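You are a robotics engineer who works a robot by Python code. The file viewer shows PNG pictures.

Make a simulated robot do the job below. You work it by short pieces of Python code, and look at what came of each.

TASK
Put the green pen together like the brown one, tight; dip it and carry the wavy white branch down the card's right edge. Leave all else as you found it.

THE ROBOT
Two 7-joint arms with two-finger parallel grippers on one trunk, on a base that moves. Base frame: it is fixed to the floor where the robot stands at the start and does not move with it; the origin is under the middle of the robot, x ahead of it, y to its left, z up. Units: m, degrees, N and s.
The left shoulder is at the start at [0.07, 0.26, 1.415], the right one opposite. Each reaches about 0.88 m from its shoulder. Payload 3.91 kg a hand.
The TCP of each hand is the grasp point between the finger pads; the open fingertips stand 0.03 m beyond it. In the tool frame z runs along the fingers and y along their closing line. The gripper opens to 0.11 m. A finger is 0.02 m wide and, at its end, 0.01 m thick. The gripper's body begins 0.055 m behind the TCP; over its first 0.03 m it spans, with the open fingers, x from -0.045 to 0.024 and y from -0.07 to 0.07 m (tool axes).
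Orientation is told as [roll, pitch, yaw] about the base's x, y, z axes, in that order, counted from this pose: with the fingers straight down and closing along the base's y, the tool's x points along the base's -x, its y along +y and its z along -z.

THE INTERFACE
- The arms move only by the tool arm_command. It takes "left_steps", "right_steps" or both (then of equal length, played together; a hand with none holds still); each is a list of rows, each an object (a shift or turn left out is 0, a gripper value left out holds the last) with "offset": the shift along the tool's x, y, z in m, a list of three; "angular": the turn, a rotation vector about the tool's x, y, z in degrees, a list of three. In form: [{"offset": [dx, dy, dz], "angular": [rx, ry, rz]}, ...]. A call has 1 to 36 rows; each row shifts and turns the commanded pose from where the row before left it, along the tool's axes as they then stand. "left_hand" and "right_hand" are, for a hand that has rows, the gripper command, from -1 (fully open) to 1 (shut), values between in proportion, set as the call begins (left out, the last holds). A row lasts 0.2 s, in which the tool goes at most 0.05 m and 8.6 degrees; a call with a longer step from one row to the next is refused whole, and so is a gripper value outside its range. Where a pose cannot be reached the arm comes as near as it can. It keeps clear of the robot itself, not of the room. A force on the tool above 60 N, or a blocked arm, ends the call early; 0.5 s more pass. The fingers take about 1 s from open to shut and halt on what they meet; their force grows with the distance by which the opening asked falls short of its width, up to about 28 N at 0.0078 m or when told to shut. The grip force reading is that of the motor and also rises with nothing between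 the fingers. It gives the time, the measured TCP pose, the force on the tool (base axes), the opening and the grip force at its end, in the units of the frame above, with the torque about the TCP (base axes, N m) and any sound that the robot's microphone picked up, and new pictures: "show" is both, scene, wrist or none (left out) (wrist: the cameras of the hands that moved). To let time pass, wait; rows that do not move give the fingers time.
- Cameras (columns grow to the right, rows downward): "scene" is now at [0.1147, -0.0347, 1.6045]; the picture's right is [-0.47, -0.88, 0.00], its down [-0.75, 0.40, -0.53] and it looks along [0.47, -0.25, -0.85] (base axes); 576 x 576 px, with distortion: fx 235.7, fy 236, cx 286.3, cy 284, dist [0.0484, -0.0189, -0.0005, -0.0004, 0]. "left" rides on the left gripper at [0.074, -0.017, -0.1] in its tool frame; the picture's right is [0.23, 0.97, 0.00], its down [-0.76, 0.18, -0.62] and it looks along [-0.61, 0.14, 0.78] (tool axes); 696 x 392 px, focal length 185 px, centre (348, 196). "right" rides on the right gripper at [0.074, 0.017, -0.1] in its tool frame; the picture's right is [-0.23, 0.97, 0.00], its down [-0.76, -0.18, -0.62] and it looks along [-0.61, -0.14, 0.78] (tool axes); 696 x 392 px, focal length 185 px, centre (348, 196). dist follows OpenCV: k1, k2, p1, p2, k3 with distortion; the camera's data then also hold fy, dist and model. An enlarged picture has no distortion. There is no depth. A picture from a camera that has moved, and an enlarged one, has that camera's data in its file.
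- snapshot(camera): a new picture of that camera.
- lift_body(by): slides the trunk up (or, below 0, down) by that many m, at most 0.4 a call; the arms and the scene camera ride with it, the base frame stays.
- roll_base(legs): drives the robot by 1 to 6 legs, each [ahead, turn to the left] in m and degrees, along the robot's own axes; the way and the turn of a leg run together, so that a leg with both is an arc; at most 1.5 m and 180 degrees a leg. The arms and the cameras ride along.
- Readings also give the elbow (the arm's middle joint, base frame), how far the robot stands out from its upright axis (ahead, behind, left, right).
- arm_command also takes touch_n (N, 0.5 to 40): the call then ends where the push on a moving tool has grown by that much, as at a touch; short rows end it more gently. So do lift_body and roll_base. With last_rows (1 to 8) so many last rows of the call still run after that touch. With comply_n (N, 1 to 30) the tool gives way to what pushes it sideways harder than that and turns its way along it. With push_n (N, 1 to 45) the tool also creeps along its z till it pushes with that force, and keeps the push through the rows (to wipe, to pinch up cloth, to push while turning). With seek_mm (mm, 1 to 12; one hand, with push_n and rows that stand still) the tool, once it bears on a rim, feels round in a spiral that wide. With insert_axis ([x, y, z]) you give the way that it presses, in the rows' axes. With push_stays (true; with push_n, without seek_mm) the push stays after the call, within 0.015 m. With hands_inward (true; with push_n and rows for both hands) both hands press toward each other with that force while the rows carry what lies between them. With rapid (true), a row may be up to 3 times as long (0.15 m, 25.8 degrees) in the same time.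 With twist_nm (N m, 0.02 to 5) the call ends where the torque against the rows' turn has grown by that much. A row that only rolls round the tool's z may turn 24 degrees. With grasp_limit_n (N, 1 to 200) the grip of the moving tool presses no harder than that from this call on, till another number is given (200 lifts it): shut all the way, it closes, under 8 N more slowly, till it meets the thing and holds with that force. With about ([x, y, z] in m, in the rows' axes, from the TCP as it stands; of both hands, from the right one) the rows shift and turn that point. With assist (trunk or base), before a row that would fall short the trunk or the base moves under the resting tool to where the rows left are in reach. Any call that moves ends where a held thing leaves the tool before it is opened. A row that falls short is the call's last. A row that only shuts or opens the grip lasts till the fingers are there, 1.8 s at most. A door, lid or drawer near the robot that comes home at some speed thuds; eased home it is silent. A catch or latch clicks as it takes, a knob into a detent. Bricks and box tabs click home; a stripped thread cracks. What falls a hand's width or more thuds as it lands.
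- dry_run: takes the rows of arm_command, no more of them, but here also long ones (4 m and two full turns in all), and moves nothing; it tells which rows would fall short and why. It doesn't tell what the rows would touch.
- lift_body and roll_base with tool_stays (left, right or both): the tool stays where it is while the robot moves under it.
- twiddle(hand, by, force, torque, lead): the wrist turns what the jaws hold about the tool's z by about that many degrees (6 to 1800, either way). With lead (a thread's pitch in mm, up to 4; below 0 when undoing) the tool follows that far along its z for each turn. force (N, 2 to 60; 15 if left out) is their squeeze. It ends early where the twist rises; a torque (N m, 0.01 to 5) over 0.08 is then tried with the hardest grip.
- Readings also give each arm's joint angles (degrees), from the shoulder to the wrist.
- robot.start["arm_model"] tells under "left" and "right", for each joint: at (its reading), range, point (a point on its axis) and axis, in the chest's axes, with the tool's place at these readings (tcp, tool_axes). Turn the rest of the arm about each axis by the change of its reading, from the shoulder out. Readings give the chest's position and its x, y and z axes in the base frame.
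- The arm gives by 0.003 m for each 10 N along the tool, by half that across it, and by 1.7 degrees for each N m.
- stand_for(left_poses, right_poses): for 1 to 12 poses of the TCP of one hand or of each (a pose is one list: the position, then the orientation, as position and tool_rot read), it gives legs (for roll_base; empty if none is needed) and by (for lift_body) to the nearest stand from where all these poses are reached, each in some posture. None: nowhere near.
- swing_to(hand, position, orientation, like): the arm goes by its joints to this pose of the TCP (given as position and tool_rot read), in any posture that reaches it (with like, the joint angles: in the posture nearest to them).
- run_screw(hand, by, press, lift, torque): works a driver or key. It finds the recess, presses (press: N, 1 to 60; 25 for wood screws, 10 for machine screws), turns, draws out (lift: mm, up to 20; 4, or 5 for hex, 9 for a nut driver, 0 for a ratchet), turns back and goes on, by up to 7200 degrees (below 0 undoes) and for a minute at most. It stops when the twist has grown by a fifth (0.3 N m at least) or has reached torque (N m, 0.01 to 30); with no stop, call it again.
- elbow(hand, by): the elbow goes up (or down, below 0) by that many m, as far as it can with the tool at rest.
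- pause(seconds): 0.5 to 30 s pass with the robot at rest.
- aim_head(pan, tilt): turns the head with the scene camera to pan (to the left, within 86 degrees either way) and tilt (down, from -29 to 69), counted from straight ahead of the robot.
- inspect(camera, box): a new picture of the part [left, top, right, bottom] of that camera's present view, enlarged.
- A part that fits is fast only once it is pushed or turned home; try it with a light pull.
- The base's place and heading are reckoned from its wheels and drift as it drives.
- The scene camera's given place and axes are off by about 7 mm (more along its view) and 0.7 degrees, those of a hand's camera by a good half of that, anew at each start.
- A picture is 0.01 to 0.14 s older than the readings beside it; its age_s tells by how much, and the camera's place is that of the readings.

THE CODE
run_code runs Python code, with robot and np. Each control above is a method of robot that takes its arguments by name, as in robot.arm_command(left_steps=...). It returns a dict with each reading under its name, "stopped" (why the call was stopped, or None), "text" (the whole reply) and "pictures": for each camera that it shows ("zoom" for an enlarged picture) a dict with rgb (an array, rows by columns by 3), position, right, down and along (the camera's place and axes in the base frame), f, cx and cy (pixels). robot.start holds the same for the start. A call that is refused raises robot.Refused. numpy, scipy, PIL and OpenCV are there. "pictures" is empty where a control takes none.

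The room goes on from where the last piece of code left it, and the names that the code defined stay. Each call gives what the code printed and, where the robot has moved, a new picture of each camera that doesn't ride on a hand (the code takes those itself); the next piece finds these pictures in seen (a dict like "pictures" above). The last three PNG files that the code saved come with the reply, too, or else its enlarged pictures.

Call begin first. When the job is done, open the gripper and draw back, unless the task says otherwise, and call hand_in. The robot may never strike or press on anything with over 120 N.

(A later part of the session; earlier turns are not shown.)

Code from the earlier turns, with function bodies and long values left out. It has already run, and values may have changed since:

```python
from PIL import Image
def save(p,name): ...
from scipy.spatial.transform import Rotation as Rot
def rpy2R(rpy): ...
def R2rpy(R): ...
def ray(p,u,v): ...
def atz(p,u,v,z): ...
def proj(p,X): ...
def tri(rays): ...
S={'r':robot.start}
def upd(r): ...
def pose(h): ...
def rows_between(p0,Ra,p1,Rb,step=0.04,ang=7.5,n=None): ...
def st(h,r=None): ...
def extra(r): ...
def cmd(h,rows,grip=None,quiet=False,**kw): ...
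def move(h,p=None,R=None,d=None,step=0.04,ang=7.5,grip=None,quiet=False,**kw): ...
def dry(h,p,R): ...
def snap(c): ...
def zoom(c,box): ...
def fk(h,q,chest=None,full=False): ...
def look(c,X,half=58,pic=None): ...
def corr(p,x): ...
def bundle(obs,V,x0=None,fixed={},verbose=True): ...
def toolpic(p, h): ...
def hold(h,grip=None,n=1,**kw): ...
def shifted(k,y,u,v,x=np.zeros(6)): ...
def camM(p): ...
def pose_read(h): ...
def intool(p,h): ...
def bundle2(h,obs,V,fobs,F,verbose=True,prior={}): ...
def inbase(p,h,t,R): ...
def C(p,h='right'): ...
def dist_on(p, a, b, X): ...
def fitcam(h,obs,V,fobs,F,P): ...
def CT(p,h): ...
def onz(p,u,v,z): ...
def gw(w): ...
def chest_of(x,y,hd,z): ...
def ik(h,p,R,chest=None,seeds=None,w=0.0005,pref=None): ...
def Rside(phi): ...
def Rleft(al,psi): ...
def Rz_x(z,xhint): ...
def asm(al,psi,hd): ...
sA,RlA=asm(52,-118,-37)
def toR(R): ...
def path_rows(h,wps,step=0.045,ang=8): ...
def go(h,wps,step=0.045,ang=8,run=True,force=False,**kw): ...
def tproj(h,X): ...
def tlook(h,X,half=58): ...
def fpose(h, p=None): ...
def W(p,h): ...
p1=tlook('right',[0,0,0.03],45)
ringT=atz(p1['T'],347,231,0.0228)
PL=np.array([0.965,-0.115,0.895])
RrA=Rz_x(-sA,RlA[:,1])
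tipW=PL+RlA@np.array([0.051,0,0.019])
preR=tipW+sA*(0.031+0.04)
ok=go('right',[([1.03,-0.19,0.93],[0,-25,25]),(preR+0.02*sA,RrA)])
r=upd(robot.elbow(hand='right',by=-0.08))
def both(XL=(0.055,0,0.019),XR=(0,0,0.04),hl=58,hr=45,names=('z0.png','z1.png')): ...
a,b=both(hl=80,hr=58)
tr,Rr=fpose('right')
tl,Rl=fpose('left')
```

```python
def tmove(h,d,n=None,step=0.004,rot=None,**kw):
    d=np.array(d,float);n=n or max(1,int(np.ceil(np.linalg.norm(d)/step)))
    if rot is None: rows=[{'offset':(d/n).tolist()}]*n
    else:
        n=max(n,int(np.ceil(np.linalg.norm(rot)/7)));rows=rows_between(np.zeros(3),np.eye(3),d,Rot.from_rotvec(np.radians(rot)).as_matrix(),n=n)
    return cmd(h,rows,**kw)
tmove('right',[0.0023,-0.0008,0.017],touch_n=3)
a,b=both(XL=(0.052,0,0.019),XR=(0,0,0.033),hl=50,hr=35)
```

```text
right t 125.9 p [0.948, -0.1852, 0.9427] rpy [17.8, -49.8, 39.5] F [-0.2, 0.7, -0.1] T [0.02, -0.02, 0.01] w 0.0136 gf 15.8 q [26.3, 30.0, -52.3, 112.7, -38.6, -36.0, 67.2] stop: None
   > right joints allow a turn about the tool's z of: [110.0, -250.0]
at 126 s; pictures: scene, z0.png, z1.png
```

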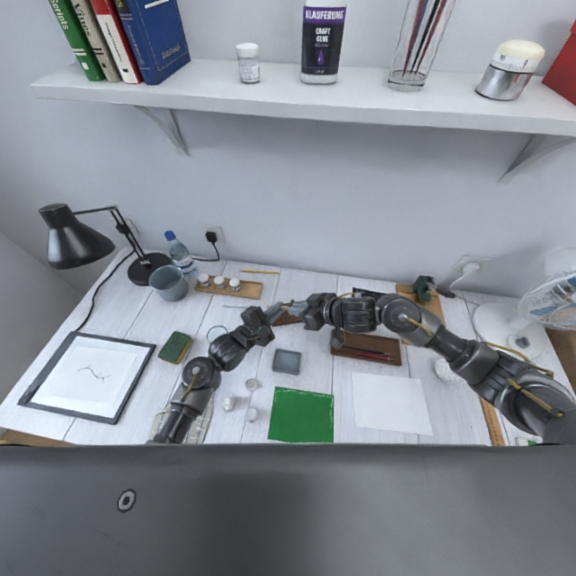

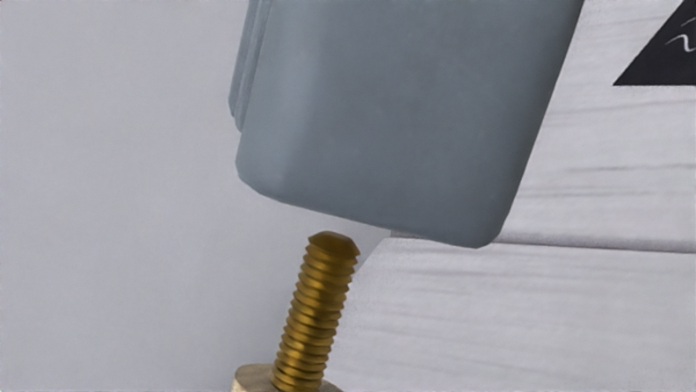

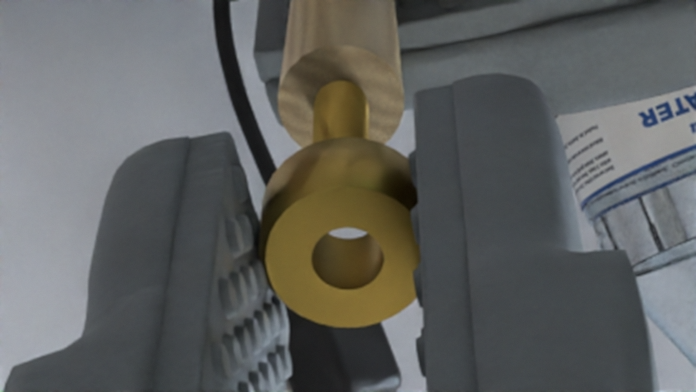

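```python
for z in (0.003,0.007,0.012):
    e1=atz(a['T'],237,168,z);e2=atz(a['T'],504,225,z);e3=atz(a['T'],365,222,z);print(z,e1*1000,e2*1000,(e1+e2)/2*1000,e3*1000)
print('stud',atz(a['T'],334,238,0.019)*1000,atz(a['T'],297,385,0.019)*1000)
for z in (0.048,0.049,0.050,0.051): print(atz(b['T'],341,98,z)*1000)
print('ring',atz(b['T'],348,259,0.0228)*1000)
```

```text
0.003 [ 55.0847 -11.0052   3.    ] [55.7663  9.4631  3.    ] [55.4255 -0.771   3.    ] [53.6449 -0.7533  3.    ]
0.007 [ 54.308  -10.6994   7.    ] [55.016  10.5603  7.    ] [54.662  -0.0695  7.    ] [52.8126 -0.0511  7.    ]
0.012 [ 53.3372 -10.3171  12.    ] [54.0782 11.9318 12.    ] [53.7077  0.8073 12.    ] [51.7722  0.8267 12.    ]
stud [48.4694 -0.1773 19.    ] [35.3177  0.2196 19.    ]
[ 1.4614 -0.4176 48.    ]
[ 0.9712 -0.5429 49.    ]
[ 0.4811 -0.6682 50.    ]
[-0.0091 -0.7934 51.    ]
ring [ 0.1364  0.0612 22.8   ]
at 126 s; pictures: none, as the robot has not moved
```

```python
tmove('right',[0.0004,-0.0006,0.001],quiet=True)
tmove('right',[0,0,0.012],step=0.0007,touch_n=3)
a,b=both(XL=(0.045,0,0.019),XR=(0,0,0.03),hl=50,hr=35)
```

```text
right t 130.5 p [0.9519, -0.176, 0.9329] rpy [17.7, -49.7, 39.5] F [0.4, -0.5, 0.8] T [0.01, -0.01, -0.04] w 0.0136 gf 15.7 q [26.1, 28.4, -52.7, 110.2, -37.3, -35.7, 64.9] stop: None
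   > right joints allow a turn about the tool's z of: [120.0, -250.0]
at 131 s; pictures: scene, z0.png, z1.png
```

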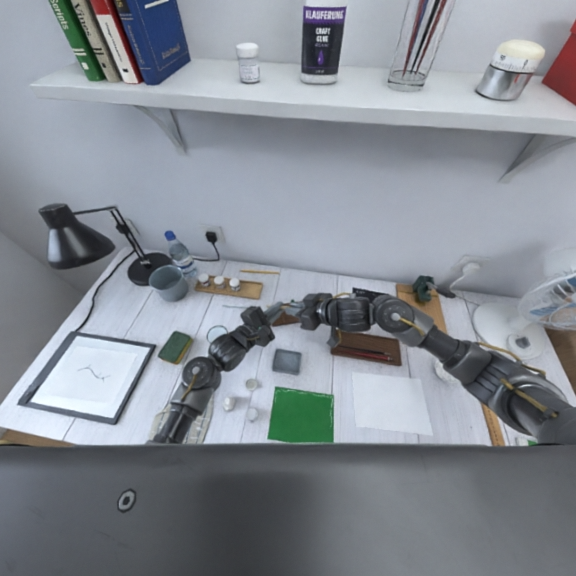

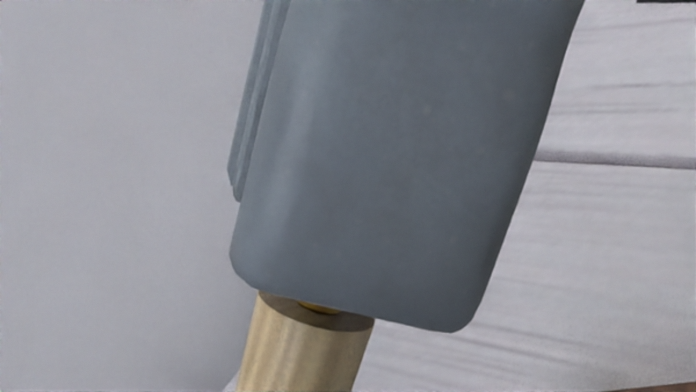

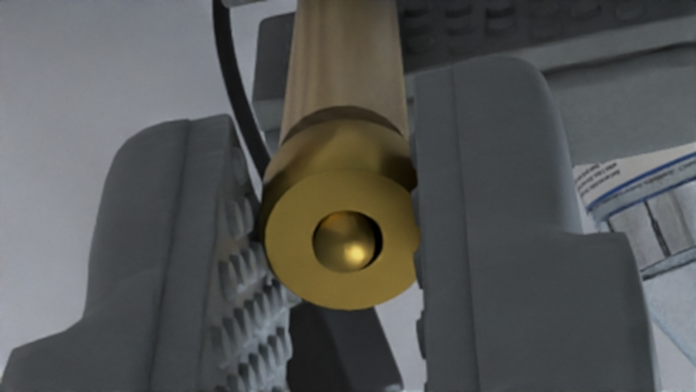

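```python
tmove('right',[0,-0.0002,0.008],step=0.0006,touch_n=2.5)
trS,RrS=fpose('right');tlS,RlS=fpose('left');print(RlS.T@(trS-tlS)*1000)
hold('right',gw(0.03),2,quiet=True)
tmove('right',[0,0,-0.025],step=0.005)
a,b=both(XL=(0.045,0,0.019),XR=(0,0,0.05),hl=45,hr=35)
```

```text
right t 133.8 p [0.9556, -0.1711, 0.9298] rpy [17.7, -49.6, 39.6] F [-0.3, -0.6, -0.1] T [0.01, -0.01, 0.03] w 0.0136 gf 15.9 q [26.2, 27.6, -52.9, 108.9, -36.9, -35.5, 64.1] stop: stopped in row 14 (right hand): the force on the tool changed by as much as was asked; the commanded pose now lies on the row's line, as far along as the tool got
   > right joints allow a turn about the tool's z of: [130.0, -260.0]
   > stopped in row 14 (right hand): the force on the tool changed by as much as was asked; the commanded pose now lies on the row's line, as far along as the tool got
[65.9576 -0.2551 19.5561]
right t 136.0 p [0.9457, -0.1895, 0.9446] rpy [17.7, -49.6, 39.6] F [-0.5, 0.2, -0.3] T [-0.03, -0.01, -0.03] w 0.0295 gf 0.0 q [26.3, 30.7, -51.9, 113.6, -39.4, -36.0, 67.9] stop: None
   > right joints allow a turn about the tool's z of: [110.0, -250.0]
at 136 s; pictures: scene, z0.png, z1.png
```

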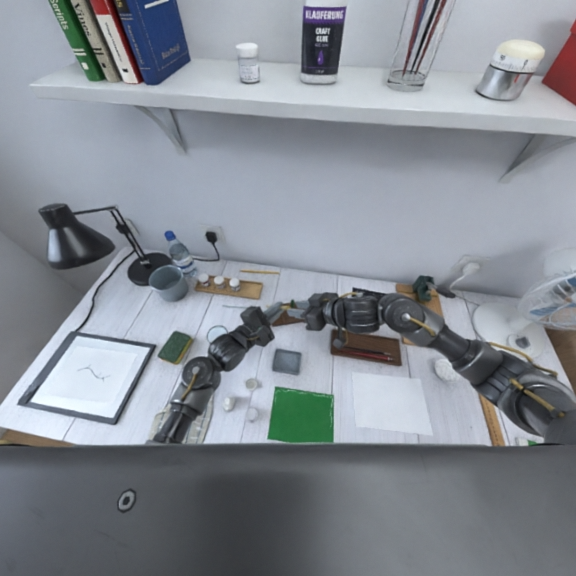

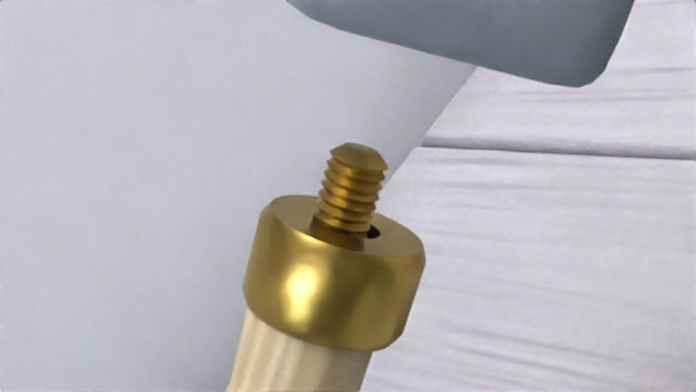

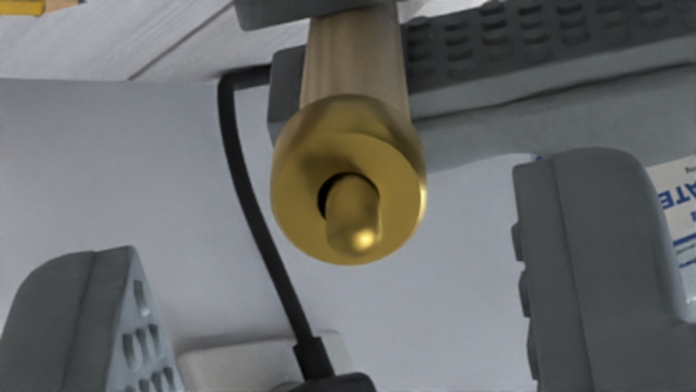

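```python
studL=atz(a['T'],358,152,0.019);print(studL, atz(a['T'],344,228,0.019))
tmove('right',[0,0,-0.04],step=0.02,quiet=True)
PW=np.array([0.90,0.02,0.95])
go('left',[(PW,RlA)],step=0.02)
go('right',[([1.03,-0.19,0.91],[0,-20,20]),([1.055,-0.1628,0.86],[0,0,14])])
p1=tlook('right',[0,0,0.07],58);p1['W']=W(p1,'right');save(p1,'z0.png');print(fpose('right')[0])
```

```text
[ 0.0484 -0.0002  0.019 ] [0.0425 0.0004 0.019 ]
left t 138.9 p [0.8995, 0.0198, 0.9495] rpy [-75.5, 38.0, 61.9] F [0.2, 0.9, -0.4] T [0.03, -0.02, 0.03] w 0.0085 gf 27.2 q [-16.7, 18.4, -3.1, 116.4, -34.3, -8.9, 147.4] stop: None
   > left joints allow a turn about the tool's z of: [330.0, -30.0]
right t 141.3 p [1.0552, -0.1617, 0.86] rpy [0.2, 0.1, 14.2] F [0.5, -0.6, 0.7] T [-0.01, 0.01, 0.03] w 0.0295 gf 0.0 q [63.2, -7.3, -76.0, 34.3, -75.7, -28.2, 114.1] stop: None
   > right joints allow a turn about the tool's z of: [130.0, -330.0]
[ 1.0559 -0.1618  0.8603]
at 141 s; pictures: scene, z0.png
```

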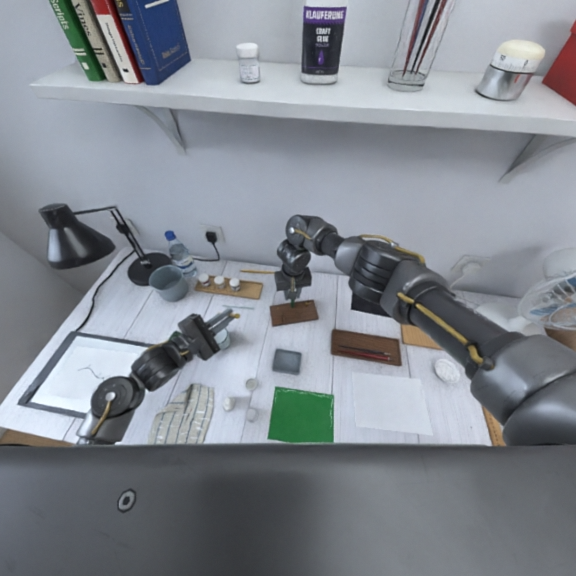

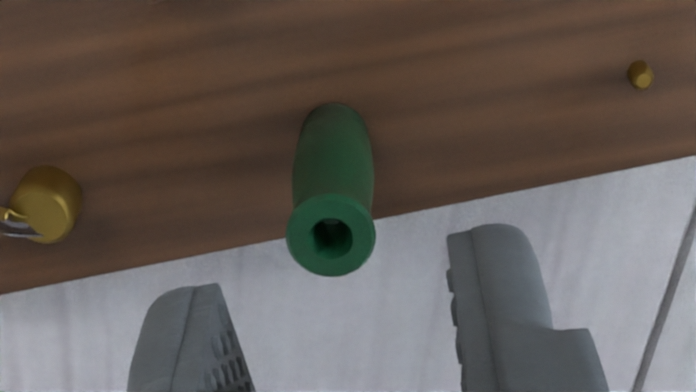

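```python
Xg=atz(p1['W'],331,236,0.8072);print(Xg)
r=upd(robot.elbow(hand='right',by=-0.07));st('right')
t,R=fpose('right')
go('right',[(pose('right')[0]+np.array([1.055,-0.1628,0.845])-t,[0,0,14])],step=0.01)
go('right',[(pose('right')[0]+np.array([0,0,-0.039]),None)],step=0.004,touch_n=3)
p1=tlook('right',[0,0,0.018],58);p1['W']=W(p1,'right');save(p1,'z0.png');print(fpose('right')[0])
```

```text
[ 1.0548 -0.1643  0.8072]
right t 142.9 p [1.0555, -0.1619, 0.8601] rpy [0.2, 0.0, 14.1] F [-0.4, 0.1, -0.1] T [0.01, 0.0, -0.03] w 0.0295 gf 0.0 q [49.0, -9.1, -28.7, 37.2, -72.7, -73.3, 87.4] stop: None
right t 143.8 p [1.0542, -0.1623, 0.8436] rpy [-0.1, -0.3, 13.7] F [0.2, -0.4, 0.6] T [-0.04, 0.01, -0.05] w 0.0295 gf 0.1 q [47.8, -8.5, -31.3, 37.4, -68.2, -71.2, 84.9] stop: None
   > right joints allow a turn about the tool's z of: [140.0, -330.0]
right t 146.2 p [1.0554, -0.1641, 0.8035] rpy [0.0, -0.3, 13.6] F [-0.9, -0.5, 0.7] T [0.01, 0.0, 0.0] w 0.0295 gf 0.1 q [47.5, -9.0, -36.9, 30.5, -55.1, -64.2, 74.6] stop: None
   > right joints allow a turn about the tool's z of: [130.0, -320.0]
[ 1.0555 -0.1639  0.8041]
at 146 s; pictures: scene, z0.png
```

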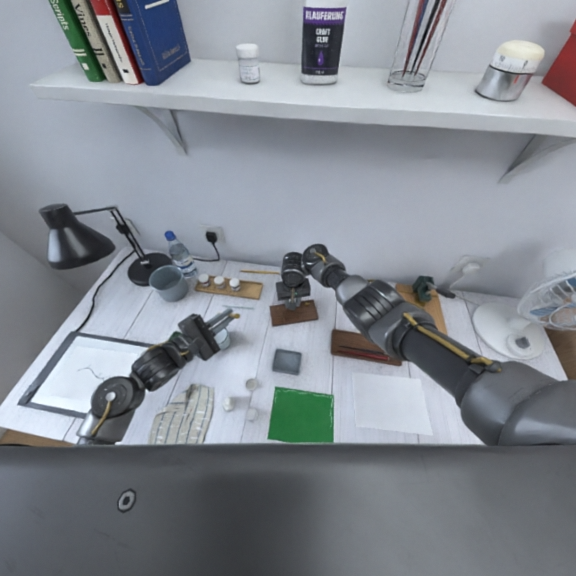

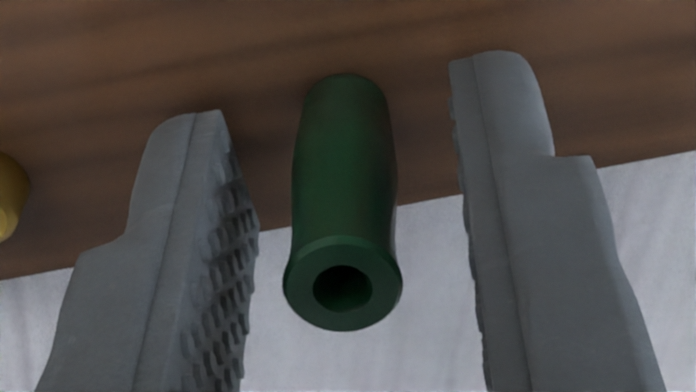

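```python
for z in (-0.002,-0.003,-0.004): print('top',atz(p1['T'],343,289,z)*1000,'dia',dist_on(p1['T'],(283,290),(403,286),atz(p1['T'],343,289,z)))
for z in (0.038,0.039): print('foot near',atz(p1['T'],341,73,z)*1000, 'l',atz(p1['T'],303,103,z)*1000,'r',atz(p1['T'],386,100,z)*1000)
```

```text
top [ 0.4773 -0.3658 -2.    ] dia 13.60782341609599
top [ 1.2225 -0.1784 -3.    ] dia 13.471625915831165
top [ 1.9678  0.009  -4.    ] dia 13.33542841556634
foot near [ 7.1644  0.5462 38.    ] l [ 3.89   -5.7128 38.    ] r [ 1.7413  5.7202 38.    ]
foot near [ 6.68    0.4189 39.    ] l [ 3.3822 -5.8848 39.    ] r [ 1.2182  5.6298 39.    ]
at 146 s; pictures: none, as the robot has not moved
```

```python
tmove('right',[0.0009,-0.0001,0],quiet=True)
hold('right',1,1,grasp_limit_n=6)
hold('right',1,2,grasp_limit_n=20)
move('right',d=[0,0,0.022],step=0.002,touch_n=6)
move('right',d=[0,0,0.03],step=0.01)
p1=tlook('right',[0,0,0.03],58);p1['W']=W(p1,'right');save(p1,'z0.png')
```

```text
right t 148.6 p [1.0553, -0.1633, 0.8051] rpy [0.0, -0.3, 13.7] F [-0.8, -0.6, 1.6] T [0.03, 0.03, -0.02] w 0.0133 gf 7.1 q [47.4, -8.9, -36.8, 30.9, -55.5, -64.6, 75.0] stop: None
   > left_mean force: [0.07, -0.08, -0.07]
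   > right_mean force: [0.01, 0.05, 0.41]
   > right joints allow a turn about the tool's z of: [130.0, -320.0]
right t 149.1 p [1.0553, -0.1633, 0.8051] rpy [-0.1, -0.3, 13.7] F [-0.3, 1.1, 0.7] T [-0.02, -0.04, -0.03] w 0.0132 gf 18.0 q [47.4, -8.9, -36.7, 30.9, -55.6, -64.6, 75.0] stop: None
   > left_mean force: [-0.1, 0.22, -0.37]
   > right_mean force: [0.11, -0.43, 1.59]
   > right joints allow a turn about the tool's z of: [130.0, -320.0]
right t 152.0 p [1.054, -0.1637, 0.827] rpy [-0.1, -0.3, 13.7] F [0.3, 0.3, -0.3] T [0.02, -0.04, -0.02] w 0.0132 gf 15.2 q [47.4, -8.5, -33.7, 35.1, -62.3, -68.6, 80.2] stop: None
   > right joints allow a turn about the tool's z of: [140.0, -330.0]
right t 153.1 p [1.0542, -0.1637, 0.8547] rpy [-0.1, -0.3, 13.7] F [-0.7, -0.1, -0.5] T [-0.01, 0.0, -0.01] w 0.0132 gf 14.7 q [47.9, -8.8, -28.6, 38.5, -72.0, -74.0, 87.3] stop: None
   > right joints allow a turn about the tool's z of: [130.0, -330.0]
at 153 s; pictures: scene, z0.png
```

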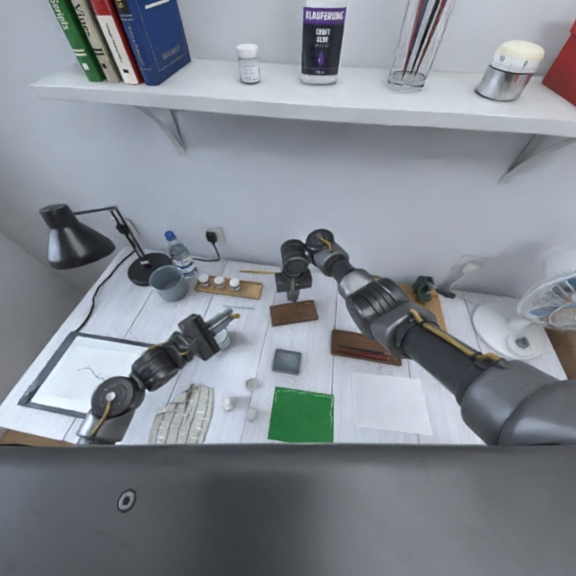

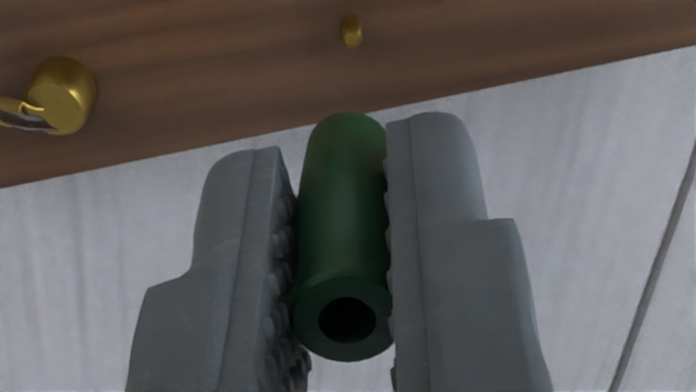

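```python
print('top',atz(p1['T'],347,319,-0.002)*1000,'foot',atz(p1['T'],346,112,0.0395)*1000)
ok=go('right',[([1.03,-0.19,0.93],[0,-25,25]),(preR+0.02*sA,RrA)])
r=upd(robot.elbow(hand='right',by=-0.08));st('right');print(r['right_elbow'])
go('left',[(PL,RlA)],step=0.02)
tl,Rl=fpose('left');tr,Rr=fpose('right')
goal=tl+Rl@np.array([0.0485+0.040+0.012,-0.0002,0.0195])
go('right',[(pose('right')[0]+goal-tr,Rz_x(-Rl[:,0],Rl[:,1]))],step=0.012)
a,b=both(XL=(0.055,0,0.019),XR=(0,0,0.045),hl=58,hr=45)
```

```text
top [ 2.8323  0.7241 -2.    ] foot [ 7.5865  1.4262 39.5   ]
right t 156.7 p [0.9285, -0.2233, 0.9808] rpy [17.6, -49.5, 39.8] F [-0.1, 0.2, 0.4] T [0.01, 0.01, -0.01] w 0.0131 gf 15.5 q [42.9, 43.1, -74.6, 123.7, -27.4, -35.1, 80.7] stop: None
   > right joints allow a turn about the tool's z of: [90.0, -250.0]
right t 158.2 p [0.9269, -0.2244, 0.982] rpy [17.6, -49.5, 39.8] F [0.1, 0.3, -0.3] T [-0.04, 0.03, 0.0] w 0.0131 gf 15.4 q [23.9, 34.4, -43.5, 123.1, -50.2, -36.9, 76.4] stop: None
[0.738, -0.6144, 1.0559]
left t 160.4 p [0.9654, -0.1158, 0.8963] rpy [-75.5, 37.9, 62.0] F [-0.3, -0.3, -1.2] T [0.01, 0.02, 0.0] w 0.0085 gf 27.8 q [-6.6, 1.1, -14.7, 96.4, -25.8, -11.4, 128.2] stop: None
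   > left joints allow a turn about the tool's z of: [340.0, -50.0]
right t 161.5 p [0.9429, -0.1965, 0.9525] rpy [17.6, -49.7, 39.3] F [-1.0, 0.2, 0.4] T [-0.01, -0.02, 0.02] w 0.0131 gf 15.8 q [22.6, 29.2, -44.7, 115.2, -45.3, -37.4, 67.8] stop: None
   > right joints allow a turn about the tool's z of: [110.0, -250.0]
at 162 s; pictures: scene, z0.png, z1.png
```

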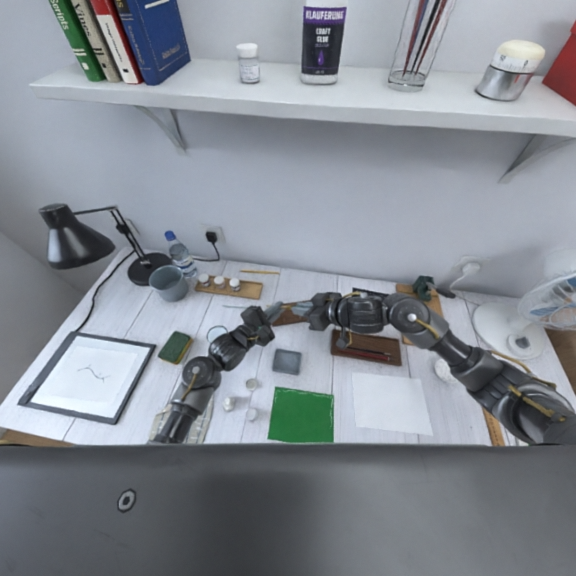

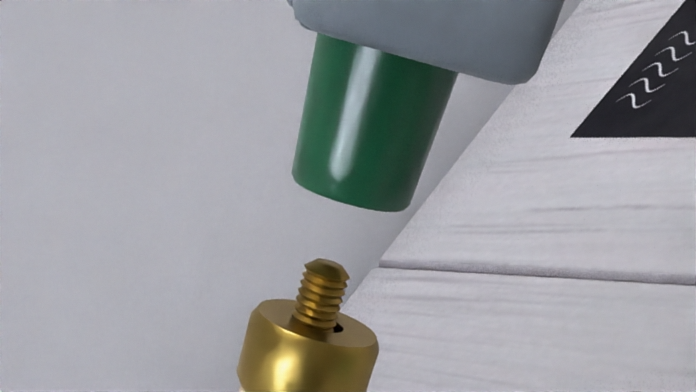

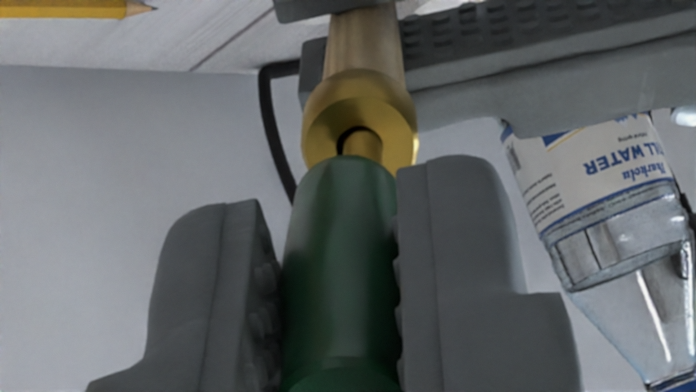

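```python
def mid(p,u1,u2):
    o,d1=ray(p,*u1);o,d2=ray(p,*u2);d=d1+d2;return o,d/np.linalg.norm(d)
def hitz(od,z): o,d=od;return o+d*(z-o[2])/d[2]
f1=hitz(mid(a['T'],(293,176),(411,203)),0.019);f2=hitz(mid(a['T'],(317,33),(457,72)),0.019)
print('foot',f1*1000,'upper',f2*1000,'stud',atz(a['T'],327,266,0.019)*1000,atz(a['T'],317,322,0.019)*1000,'dia',dist_on(a['T'],(293,176),(411,203),f1))
tl,Rl=fpose('left');tr,Rr=fpose('right');print(Rl.T@(tr-tl)*1000)
for z in (0.055,0.057,0.059): print('stud base in R',atz(b['T'],362,144,z)*1000)
for z in (0.042,0.043):print('grip foot in R',hitz(mid(b['T'],(296,190),(396,180)),z)*1000,atz(b['T'],349,155,z)*1000)
```

```text
foot [55.6188  0.1768 19.    ] upper [67.1103 -0.1538 19.    ] stud [48.3565 -0.1467 19.    ] [42.8502  0.4394 19.    ] dia 11.777764638034192
[100.4164   0.5824  19.6912]
stud base in R [ 1.1284  1.8934 55.    ]
stud base in R [ 0.1876  1.6836 57.    ]
stud base in R [-0.7532  1.4737 59.    ]
grip foot in R [ 2.8555  0.4372 42.    ] [ 6.2961  1.5859 42.    ]
grip foot in R [ 2.3546  0.3127 43.    ] [ 5.8191  1.4693 43.    ]
at 162 s; pictures: none, as the robot has not moved
```

```python
tmove('right',[-0.0002,0.0014,0.004],quiet=True)
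tmove('right',[0,0,0.009],step=0.0005,touch_n=2.5)
a,b=both(XL=(0.052,0,0.019),XR=(0,0,0.045),hl=45,hr=35)
tl,Rl=fpose('left');tr,Rr=fpose('right');print(Rl.T@(tr-tl)*1000)
```

```text
right t 166.3 p [0.9472, -0.1884, 0.9464] rpy [17.6, -49.7, 39.1] F [-0.2, -0.3, -0.7] T [0.08, 0.0, 0.02] w 0.0131 gf 15.2 q [22.4, 27.8, -45.1, 113.4, -44.0, -37.5, 65.9] stop: stopped in row 17 (right hand): the force on the tool changed by as much as was asked; the commanded pose now lies on the row's line, as far along as the tool got
   > right joints allow a turn about the tool's z of: [110.0, -250.0]
   > stopped in row 17 (right hand): the force on the tool changed by as much as was asked; the commanded pose now lies on the row's line, as far along as the tool got
[90.2135 -0.0797 18.6573]
at 166 s; pictures: scene, z0.png, z1.png
```

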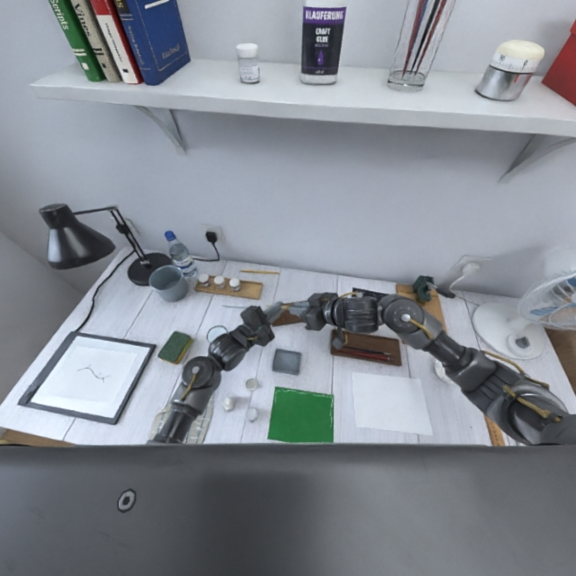

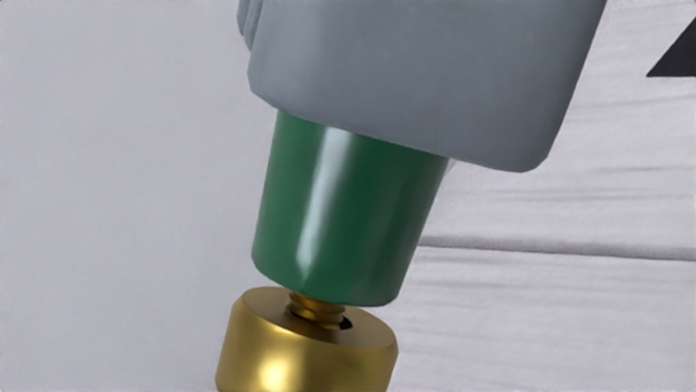

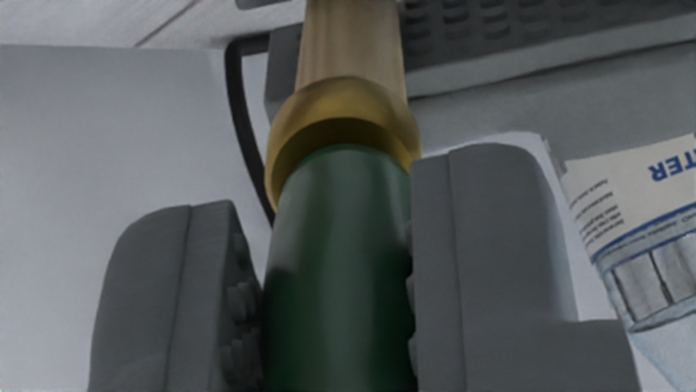

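```python
def gap():
    a=tlook('left',(0.048,0,0.019),45);return a
tmove('right',[0,0,-0.0005],quiet=True)
r=cmd('right',[{'angular':[0,0,-10]}]*18,twist_nm=0.15)
a0=gap();save(a0,'z0.png')
r=cmd('right',[{'offset':[0,0,0]}]*3+[{'angular':[0,0,9]}]*30,push_n=3,twist_nm=0.15)
a1=gap();save(a1,'z1.png')
tl,Rl=fpose('left');tr,Rr=fpose('right');print(Rl.T@(tr-tl)*1000)
```

```text
right t 174.4 p [0.9464, -0.1897, 0.9462] rpy [-18.2, 49.8, -141.2] F [0.3, 0.4, -0.3] T [0.0, 0.1, -0.05] w 0.0131 gf 15.2 q [37.6, 35.7, -70.6, 114.3, -26.4, -34.1, -106.4] stop: None
   > right joints allow a turn about the tool's z of: [290.0, -70.0]
right t 181.4 p [0.9466, -0.1895, 0.9454] rpy [51.1, 11.6, -37.1] F [-1.6, -2.2, 0.7] T [-0.08, 0.03, 0.02] w 0.0131 gf 15.1 q [15.1, 19.6, -29.5, 112.5, -56.5, -40.2, 150.7] stop: None
   > right joints allow a turn about the tool's z of: [30.0, -340.0]
[90.4486  0.7723 18.764 ]
at 181 s; pictures: scene, z0.png, z1.png
```

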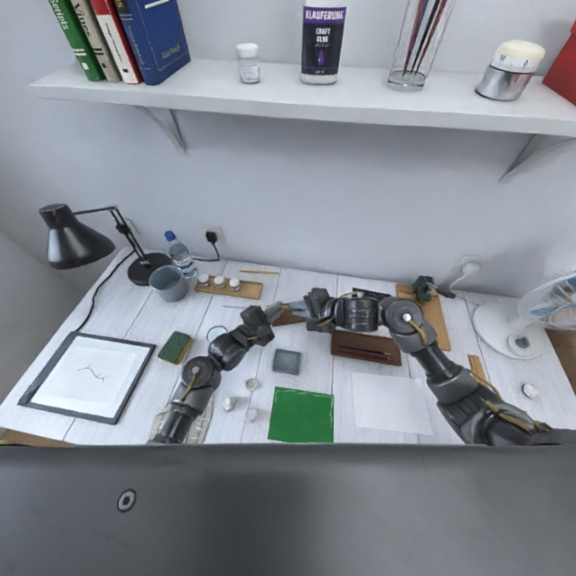

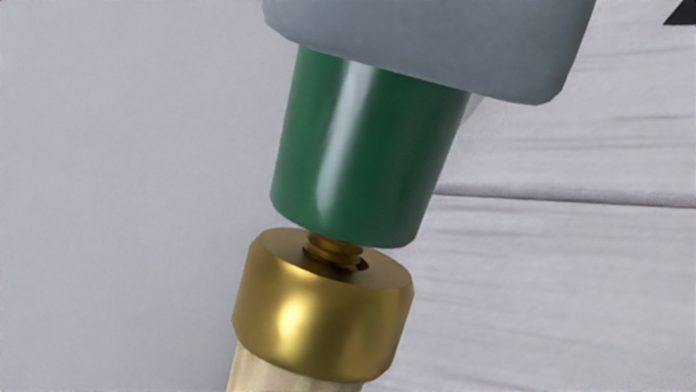

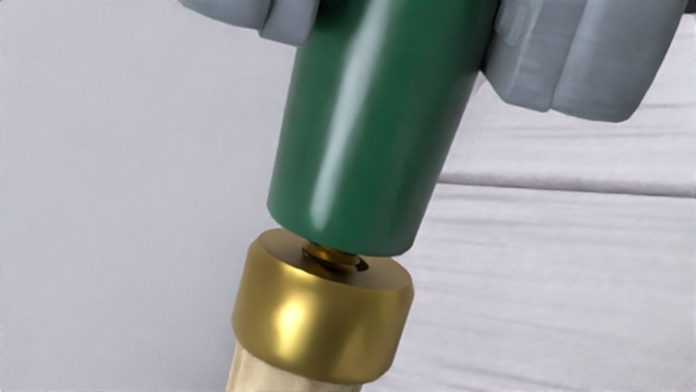

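```python
def force(h,n=6):
    r=hold(h,None,n,quiet=True);f=np.array(r[h+'_mean force']);return f
f=force('right');print('before',pose('right')[1].T@f)
tmove('right',[0,0,-0.0035],step=0.0005,touch_n=5)
f=force('right');print('after',pose('right')[1].T@f)
a1=gap();save(a1,'z1.png')
```

```text
before [-0.2104 -1.0552 -2.9371]
right t 184.4 p [0.9472, -0.1901, 0.9472] rpy [51.2, 11.3, -37.0] F [0.6, 2.6, -2.0] T [-0.11, 0.05, 0.0] w 0.0131 gf 14.6 q [15.0, 19.8, -29.5, 112.9, -56.6, -40.2, 150.8] stop: None
   > right joints allow a turn about the tool's z of: [20.0, -340.0]
after [ 0.0094 -0.6554  3.4356]
at 186 s; pictures: scene, z1.png
```

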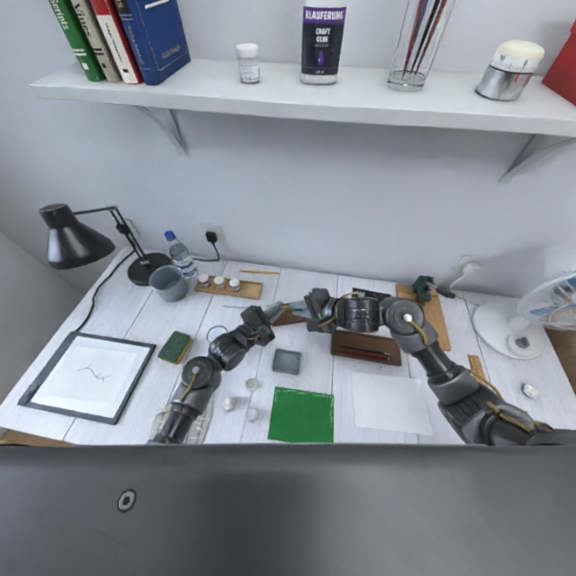

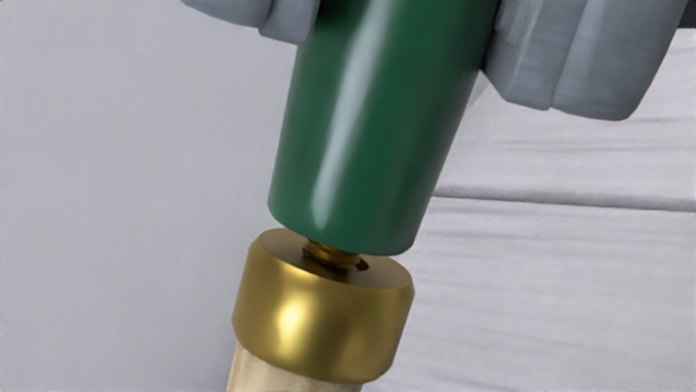

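```python
tmove('right',[0,0.0,0.002],step=0.001,quiet=True)
print(pose('right')[1].T@force('right'))
hold('right',gw(0.024),2,quiet=True)
cmd('right',[{'angular':[0,0,-15]}]*10)
r=upd(robot.twiddle(hand='right',by=720,force=14,lead=0.9));st('right');extra(r)
a1=gap();save(a1,'z1.png')
tl,Rl=fpose('left');tr,Rr=fpose('right');print(Rl.T@(tr-tl)*1000)
```

```text
[0.575  0.0638 0.8381]
right t 190.9 p [0.9474, -0.19, 0.9469] rpy [-42.0, -33.5, 120.8] F [0.1, 0.4, -0.6] T [0.01, 0.05, 0.0] w 0.0241 gf 0.0 q [26.2, 30.3, -51.2, 113.6, -40.2, -36.4, 8.4] stop: None
   > right joints allow a turn about the tool's z of: [180.0, -190.0]
right t 236.3 p [0.9479, -0.1882, 0.9443] rpy [-42.8, -34.4, 121.4] F [0.1, -0.2, 1.1] T [-0.01, -0.02, 0.0] w 0.0222 gf 0.0 q [24.3, 29.6, -48.9, 112.8, -40.5, -35.0, 6.4] stop: None
   > left_mean force: [0.14, 0.13, -0.2]
   > right_mean force: [-0.15, 0.15, -0.26]
   > fingers rolled: 720.0
   > strokes: 6
[87.663   0.8129 20.8559]
at 236 s; pictures: scene, z1.png
```

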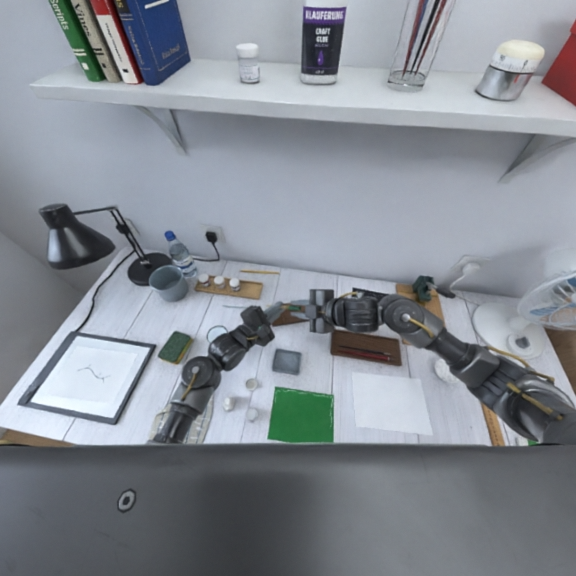

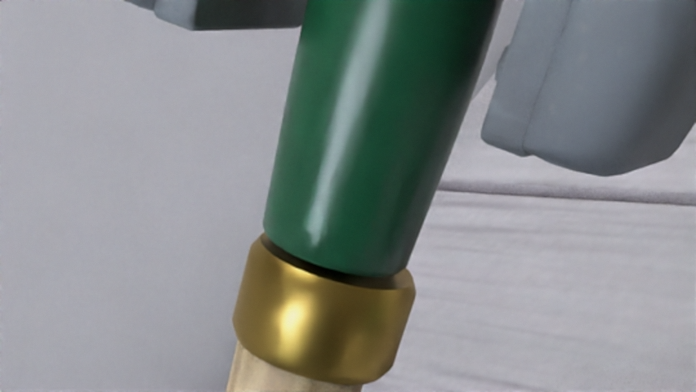

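```python
r=upd(robot.twiddle(hand='right',by=720,force=14,lead=1.0));st('right');extra(r)
a1=gap();save(a1,'z1.png')
tl,Rl=fpose('left');tr,Rr=fpose('right');print(Rl.T@(tr-tl)*1000)
```

```text
right t 288.1 p [0.95, -0.1884, 0.9424] rpy [-39.4, -38.1, 116.2] F [0.9, 0.4, -0.7] T [0.03, 0.06, -0.03] w 0.0224 gf 0.0 q [23.7, 28.9, -47.1, 112.0, -42.1, -34.6, 11.4] stop: it turns too hard, or the strokes slip, at about 0.12 N m
   > left_mean force: [0.27, -0.27, -0.31]
   > right_mean force: [-0.26, 0.05, -0.06]
   > fingers rolled: 532.0
   > strokes: 8
[86.1511  0.7969 23.3341]
at 288 s; pictures: scene, z1.png
```

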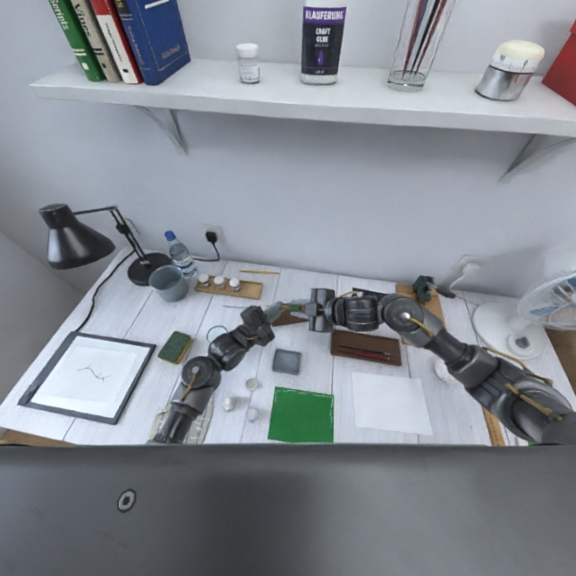

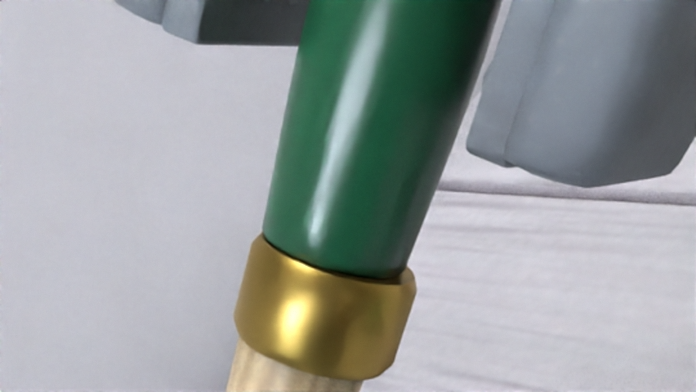

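```python
hold('right',gw(0.045),2,quiet=True)
tmove('right',[0,0,-0.045],step=0.01,quiet=True)
tl,Rl=fpose('left')
go('right',[(None,Rz_x(-Rl[:,0],Rl[:,1]))])
a,b=both(XL=(0.055,0,0.019),XR=(0,0,0.07),hl=100,hr=58)
```

```text
right t 292.2 p [0.9346, -0.2211, 0.9692] rpy [18.5, -49.7, 38.3] F [-1.2, 0.2, 0.4] T [0.0, 0.01, 0.02] w 0.0455 gf 0.0 q [21.4, 32.2, -40.7, 120.2, -50.3, -36.3, 72.8] stop: None
   > right joints allow a turn about the tool's z of: [100.0, -250.0]
at 292 s; pictures: scene, z0.png, z1.png
```

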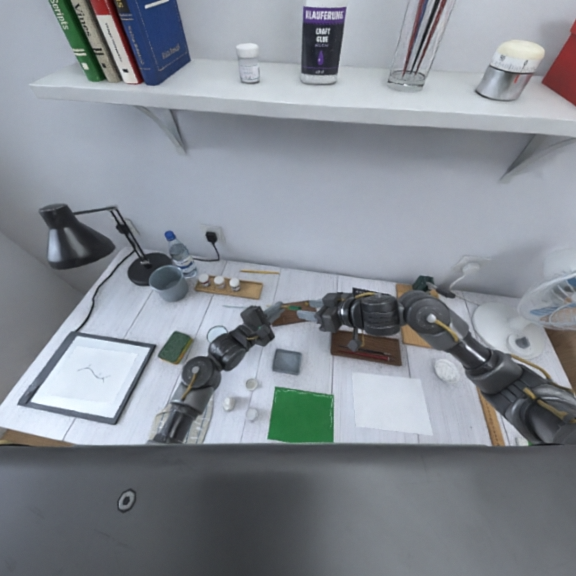

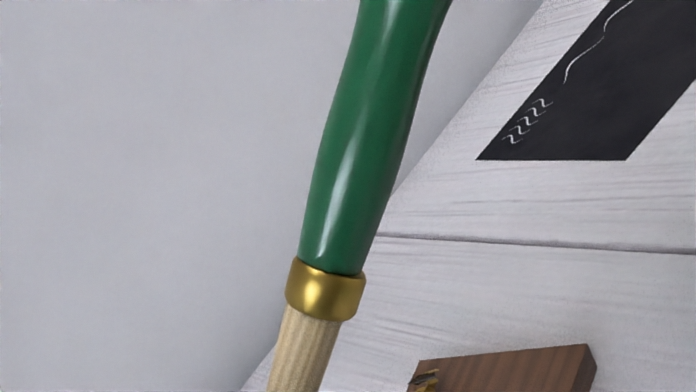

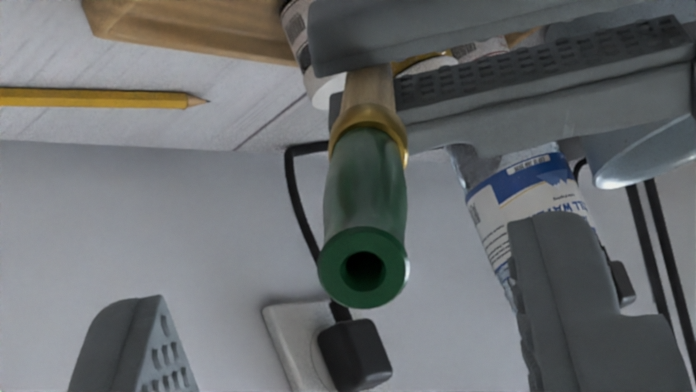

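```python
def inL(p,tl,Rl):
    q=dict(p);q['position']=Rl.T@(p['position']-tl)
    for k in('right','down','along'): q[k]=Rl.T@p[k]
    return q
def hit(od,ax,val): o,d=od;return o+d*(val-o[ax])/d[ax]
tl,Rl=fpose('left');bl=inL(b['W'],tl,Rl)
print('top',hit(ray(bl,363,269),1,0)*1000,hit(ray(bl,363,269),0,0.0855)*1000)
print('ring',hit(mid(bl,(328,150),(408,150)),0,0.039)*1000,'tail',hit(mid(bl,(346,75),(391,68)),1,0)*1000)
for u1,u2 in [((298,258),(364,270)),((316,165),(400,180)),((352,40),(430,58)),((266,388),(318,391))]: print(hitz(mid(a['T'],u1,u2),0.022)*1000)
```

```text
top [85.5469  0.     22.538 ] [85.5    -0.0244 22.5433]
ring [39.     -1.2251 21.5505] tail [ 1.6759  0.     20.7553]
[42.9635  0.8365 22.    ]
[58.3018  0.9899 22.    ]
[75.4338  0.6721 22.    ]
[17.0138  0.1663 22.    ]
at 292 s; pictures: none, as the robot has not moved
```

```python
ax=np.array([1,0,0.021]);ax/=np.linalg.norm(ax);top=np.array([0.0855,0.0003,0.0225])
def rgoal(pL,axL,xhint):
    tl,Rl=fpose('left');tr,Rr=fpose('right')
    return pose('right')[0]+(tl+Rl@pL)-tr,Rz_x(-(Rl@axL),Rl@np.array(xhint,float))
hold('right',gw(0.026),1,quiet=True)
go('right',[rgoal(top+0.04*ax,ax,[0,1,0])],step=0.005)
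go('right',[rgoal(top+0.001*ax,ax,[0,1,0])],step=0.004,touch_n=3)
hold('right',1,1,grasp_limit_n=6);hold('right',1,2,grasp_limit_n=200)
def ft(h,n=8):
    Fs=[];Ts=[]
    for i in range(n):
        r=hold(h,None,1,quiet=True);Fs.append(r[h+'_mean force']);Ts.append(r[h+'_ft_torque'])
    R=pose(h)[1];return R.T@np.mean(Fs,0),R.T@np.mean(Ts,0)
print(ft('right'))
a1=gap();save(a1,'z0.png')
for i in range(5):
    cmd('right',[{'angular':[0,0,1.5]}]*2,quiet=True)
    f,T=ft('right');print(3*(i+1),f,T)
    if T[2]<-0.18: break
a2=gap();save(a2,'z1.png')
```

```text
right t 293.8 p [0.9369, -0.2165, 0.9675] rpy [18.6, -49.6, 39.4] F [0.3, 0.8, 0.0] T [-0.02, 0.0, 0.02] w 0.0264 gf 0.0 q [21.9, 31.6, -41.0, 119.1, -50.5, -35.5, 72.0] stop: None
   > right joints allow a turn about the tool's z of: [100.0, -250.0]
right t 296.4 p [0.9474, -0.1878, 0.945] rpy [19.0, -49.1, 39.2] F [-0.4, -0.2, 0.4] T [-0.03, -0.02, -0.02] w 0.0264 gf 0.0 q [21.9, 26.7, -42.6, 112.1, -47.2, -36.1, 65.9] stop: None
   > right joints allow a turn about the tool's z of: [110.0, -250.0]
right t 297.7 p [0.9479, -0.1881, 0.9445] rpy [19.6, -49.4, 38.6] F [-0.1, 0.8, -0.5] T [-0.03, 0.03, -0.01] w 0.0133 gf 4.1 q [21.7, 26.8, -42.4, 111.9, -46.9, -35.4, 65.6] stop: None
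   > left_mean force: [0.02, 0.03, -0.18]
   > right_mean force: [0.22, 0.08, -0.12]
   > right joints allow a turn about the tool's z of: [110.0, -250.0]
right t 298.4 p [0.9477, -0.1888, 0.9439] rpy [19.5, -49.3, 38.7] F [-0.3, 0.5, -0.3] T [-0.01, -0.01, -0.01] w 0.0125 gf 24.7 q [21.7, 26.7, -42.5, 111.9, -46.8, -35.6, 65.5] stop: None
   > left_mean force: [0.3, 0.1, 0.35]
   > right_mean force: [-0.05, -0.17, 0.26]
   > right joints allow a turn about the tool's z of: [110.0, -250.0]
(array([ 0.1309,  0.0676, -0.2493]), array([ 0.0357,  0.0096, -0.0121]))
3 [-0.2799 -0.388   0.4703] [ 0.0559  0.0401 -0.0001]
6 [-0.7891 -0.7792  0.572 ] [ 0.0903 -0.0342 -0.014 ]
9 [-0.3738 -0.1709  0.3597] [ 0.0898  0.0396 -0.018 ]
12 [-0.5527 -0.1964  0.4398] [ 0.0913  0.0018 -0.0251]
15 [-0.1196  0.2056  0.0129] [ 0.0151 -0.0063 -0.0207]
at 317 s; pictures: scene, z0.png, z1.png
```

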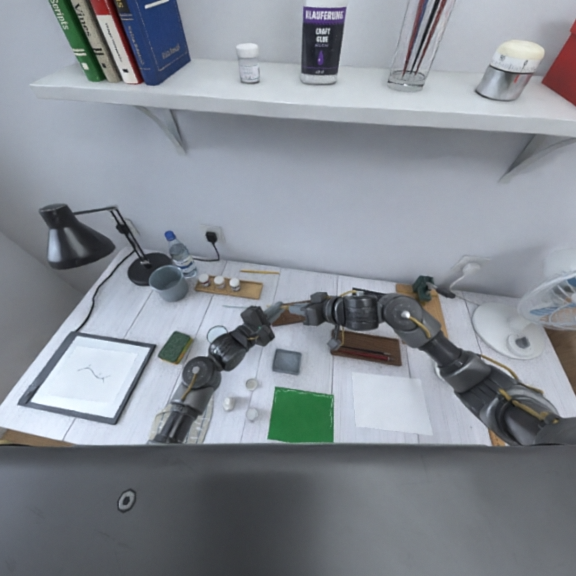

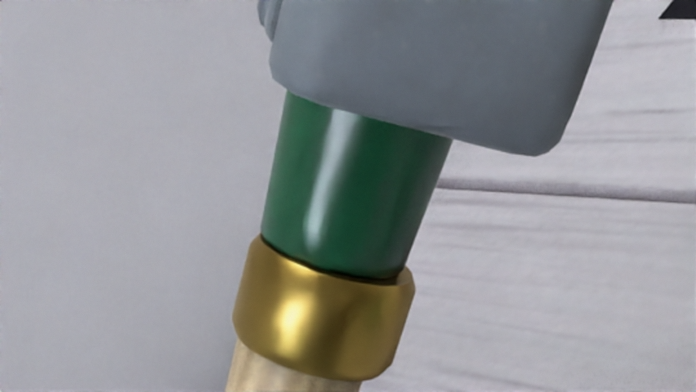

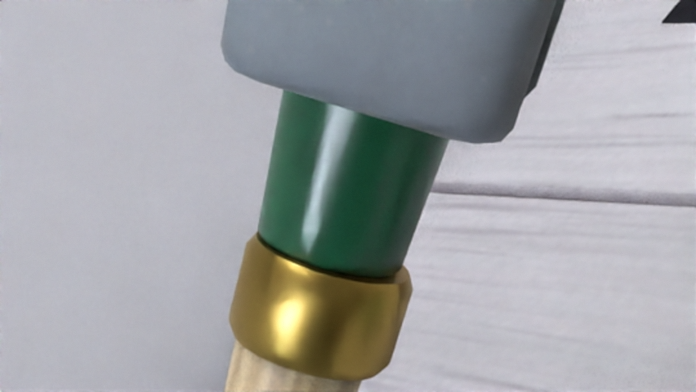

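```python
def grain():
    return tlook('left',(0.032,0,0.021),40)
g0=grain()
r=cmd('right',[{'angular':[0,0,3],'offset':[0,0,0.001*3/360]}]*20,twist_nm=0.15)
R=pose('right')[1];print('T now',R.T@np.array(r['right_ft_torque']),'left',R.T@np.array(r['left_ft_torque']))
print(ft('right'))
g1=grain()
Image.fromarray(np.hstack([g0['rgb'][:,180:520],g1['rgb'][:,180:520]])).resize((1360,784),Image.LANCZOS).save('z0.png')
```

```text
right t 323.1 p [0.9478, -0.1881, 0.9444] rpy [52.1, 0.5, -26.5] F [0.0, 0.5, -0.5] T [-0.03, -0.09, 0.03] w 0.0126 gf 25.7 q [16.6, 20.9, -31.3, 111.2, -56.0, -37.7, 136.4] stop: None
   > right joints allow a turn about the tool's z of: [40.0, -330.0]
T now [-0.013  -0.0339 -0.0926] left [0.0088 0.0796 0.1024]
(array([ 0.1848,  0.396 , -0.3165]), array([-0.0536, -0.0146, -0.036 ]))
at 325 s; pictures: scene, z0.png
```

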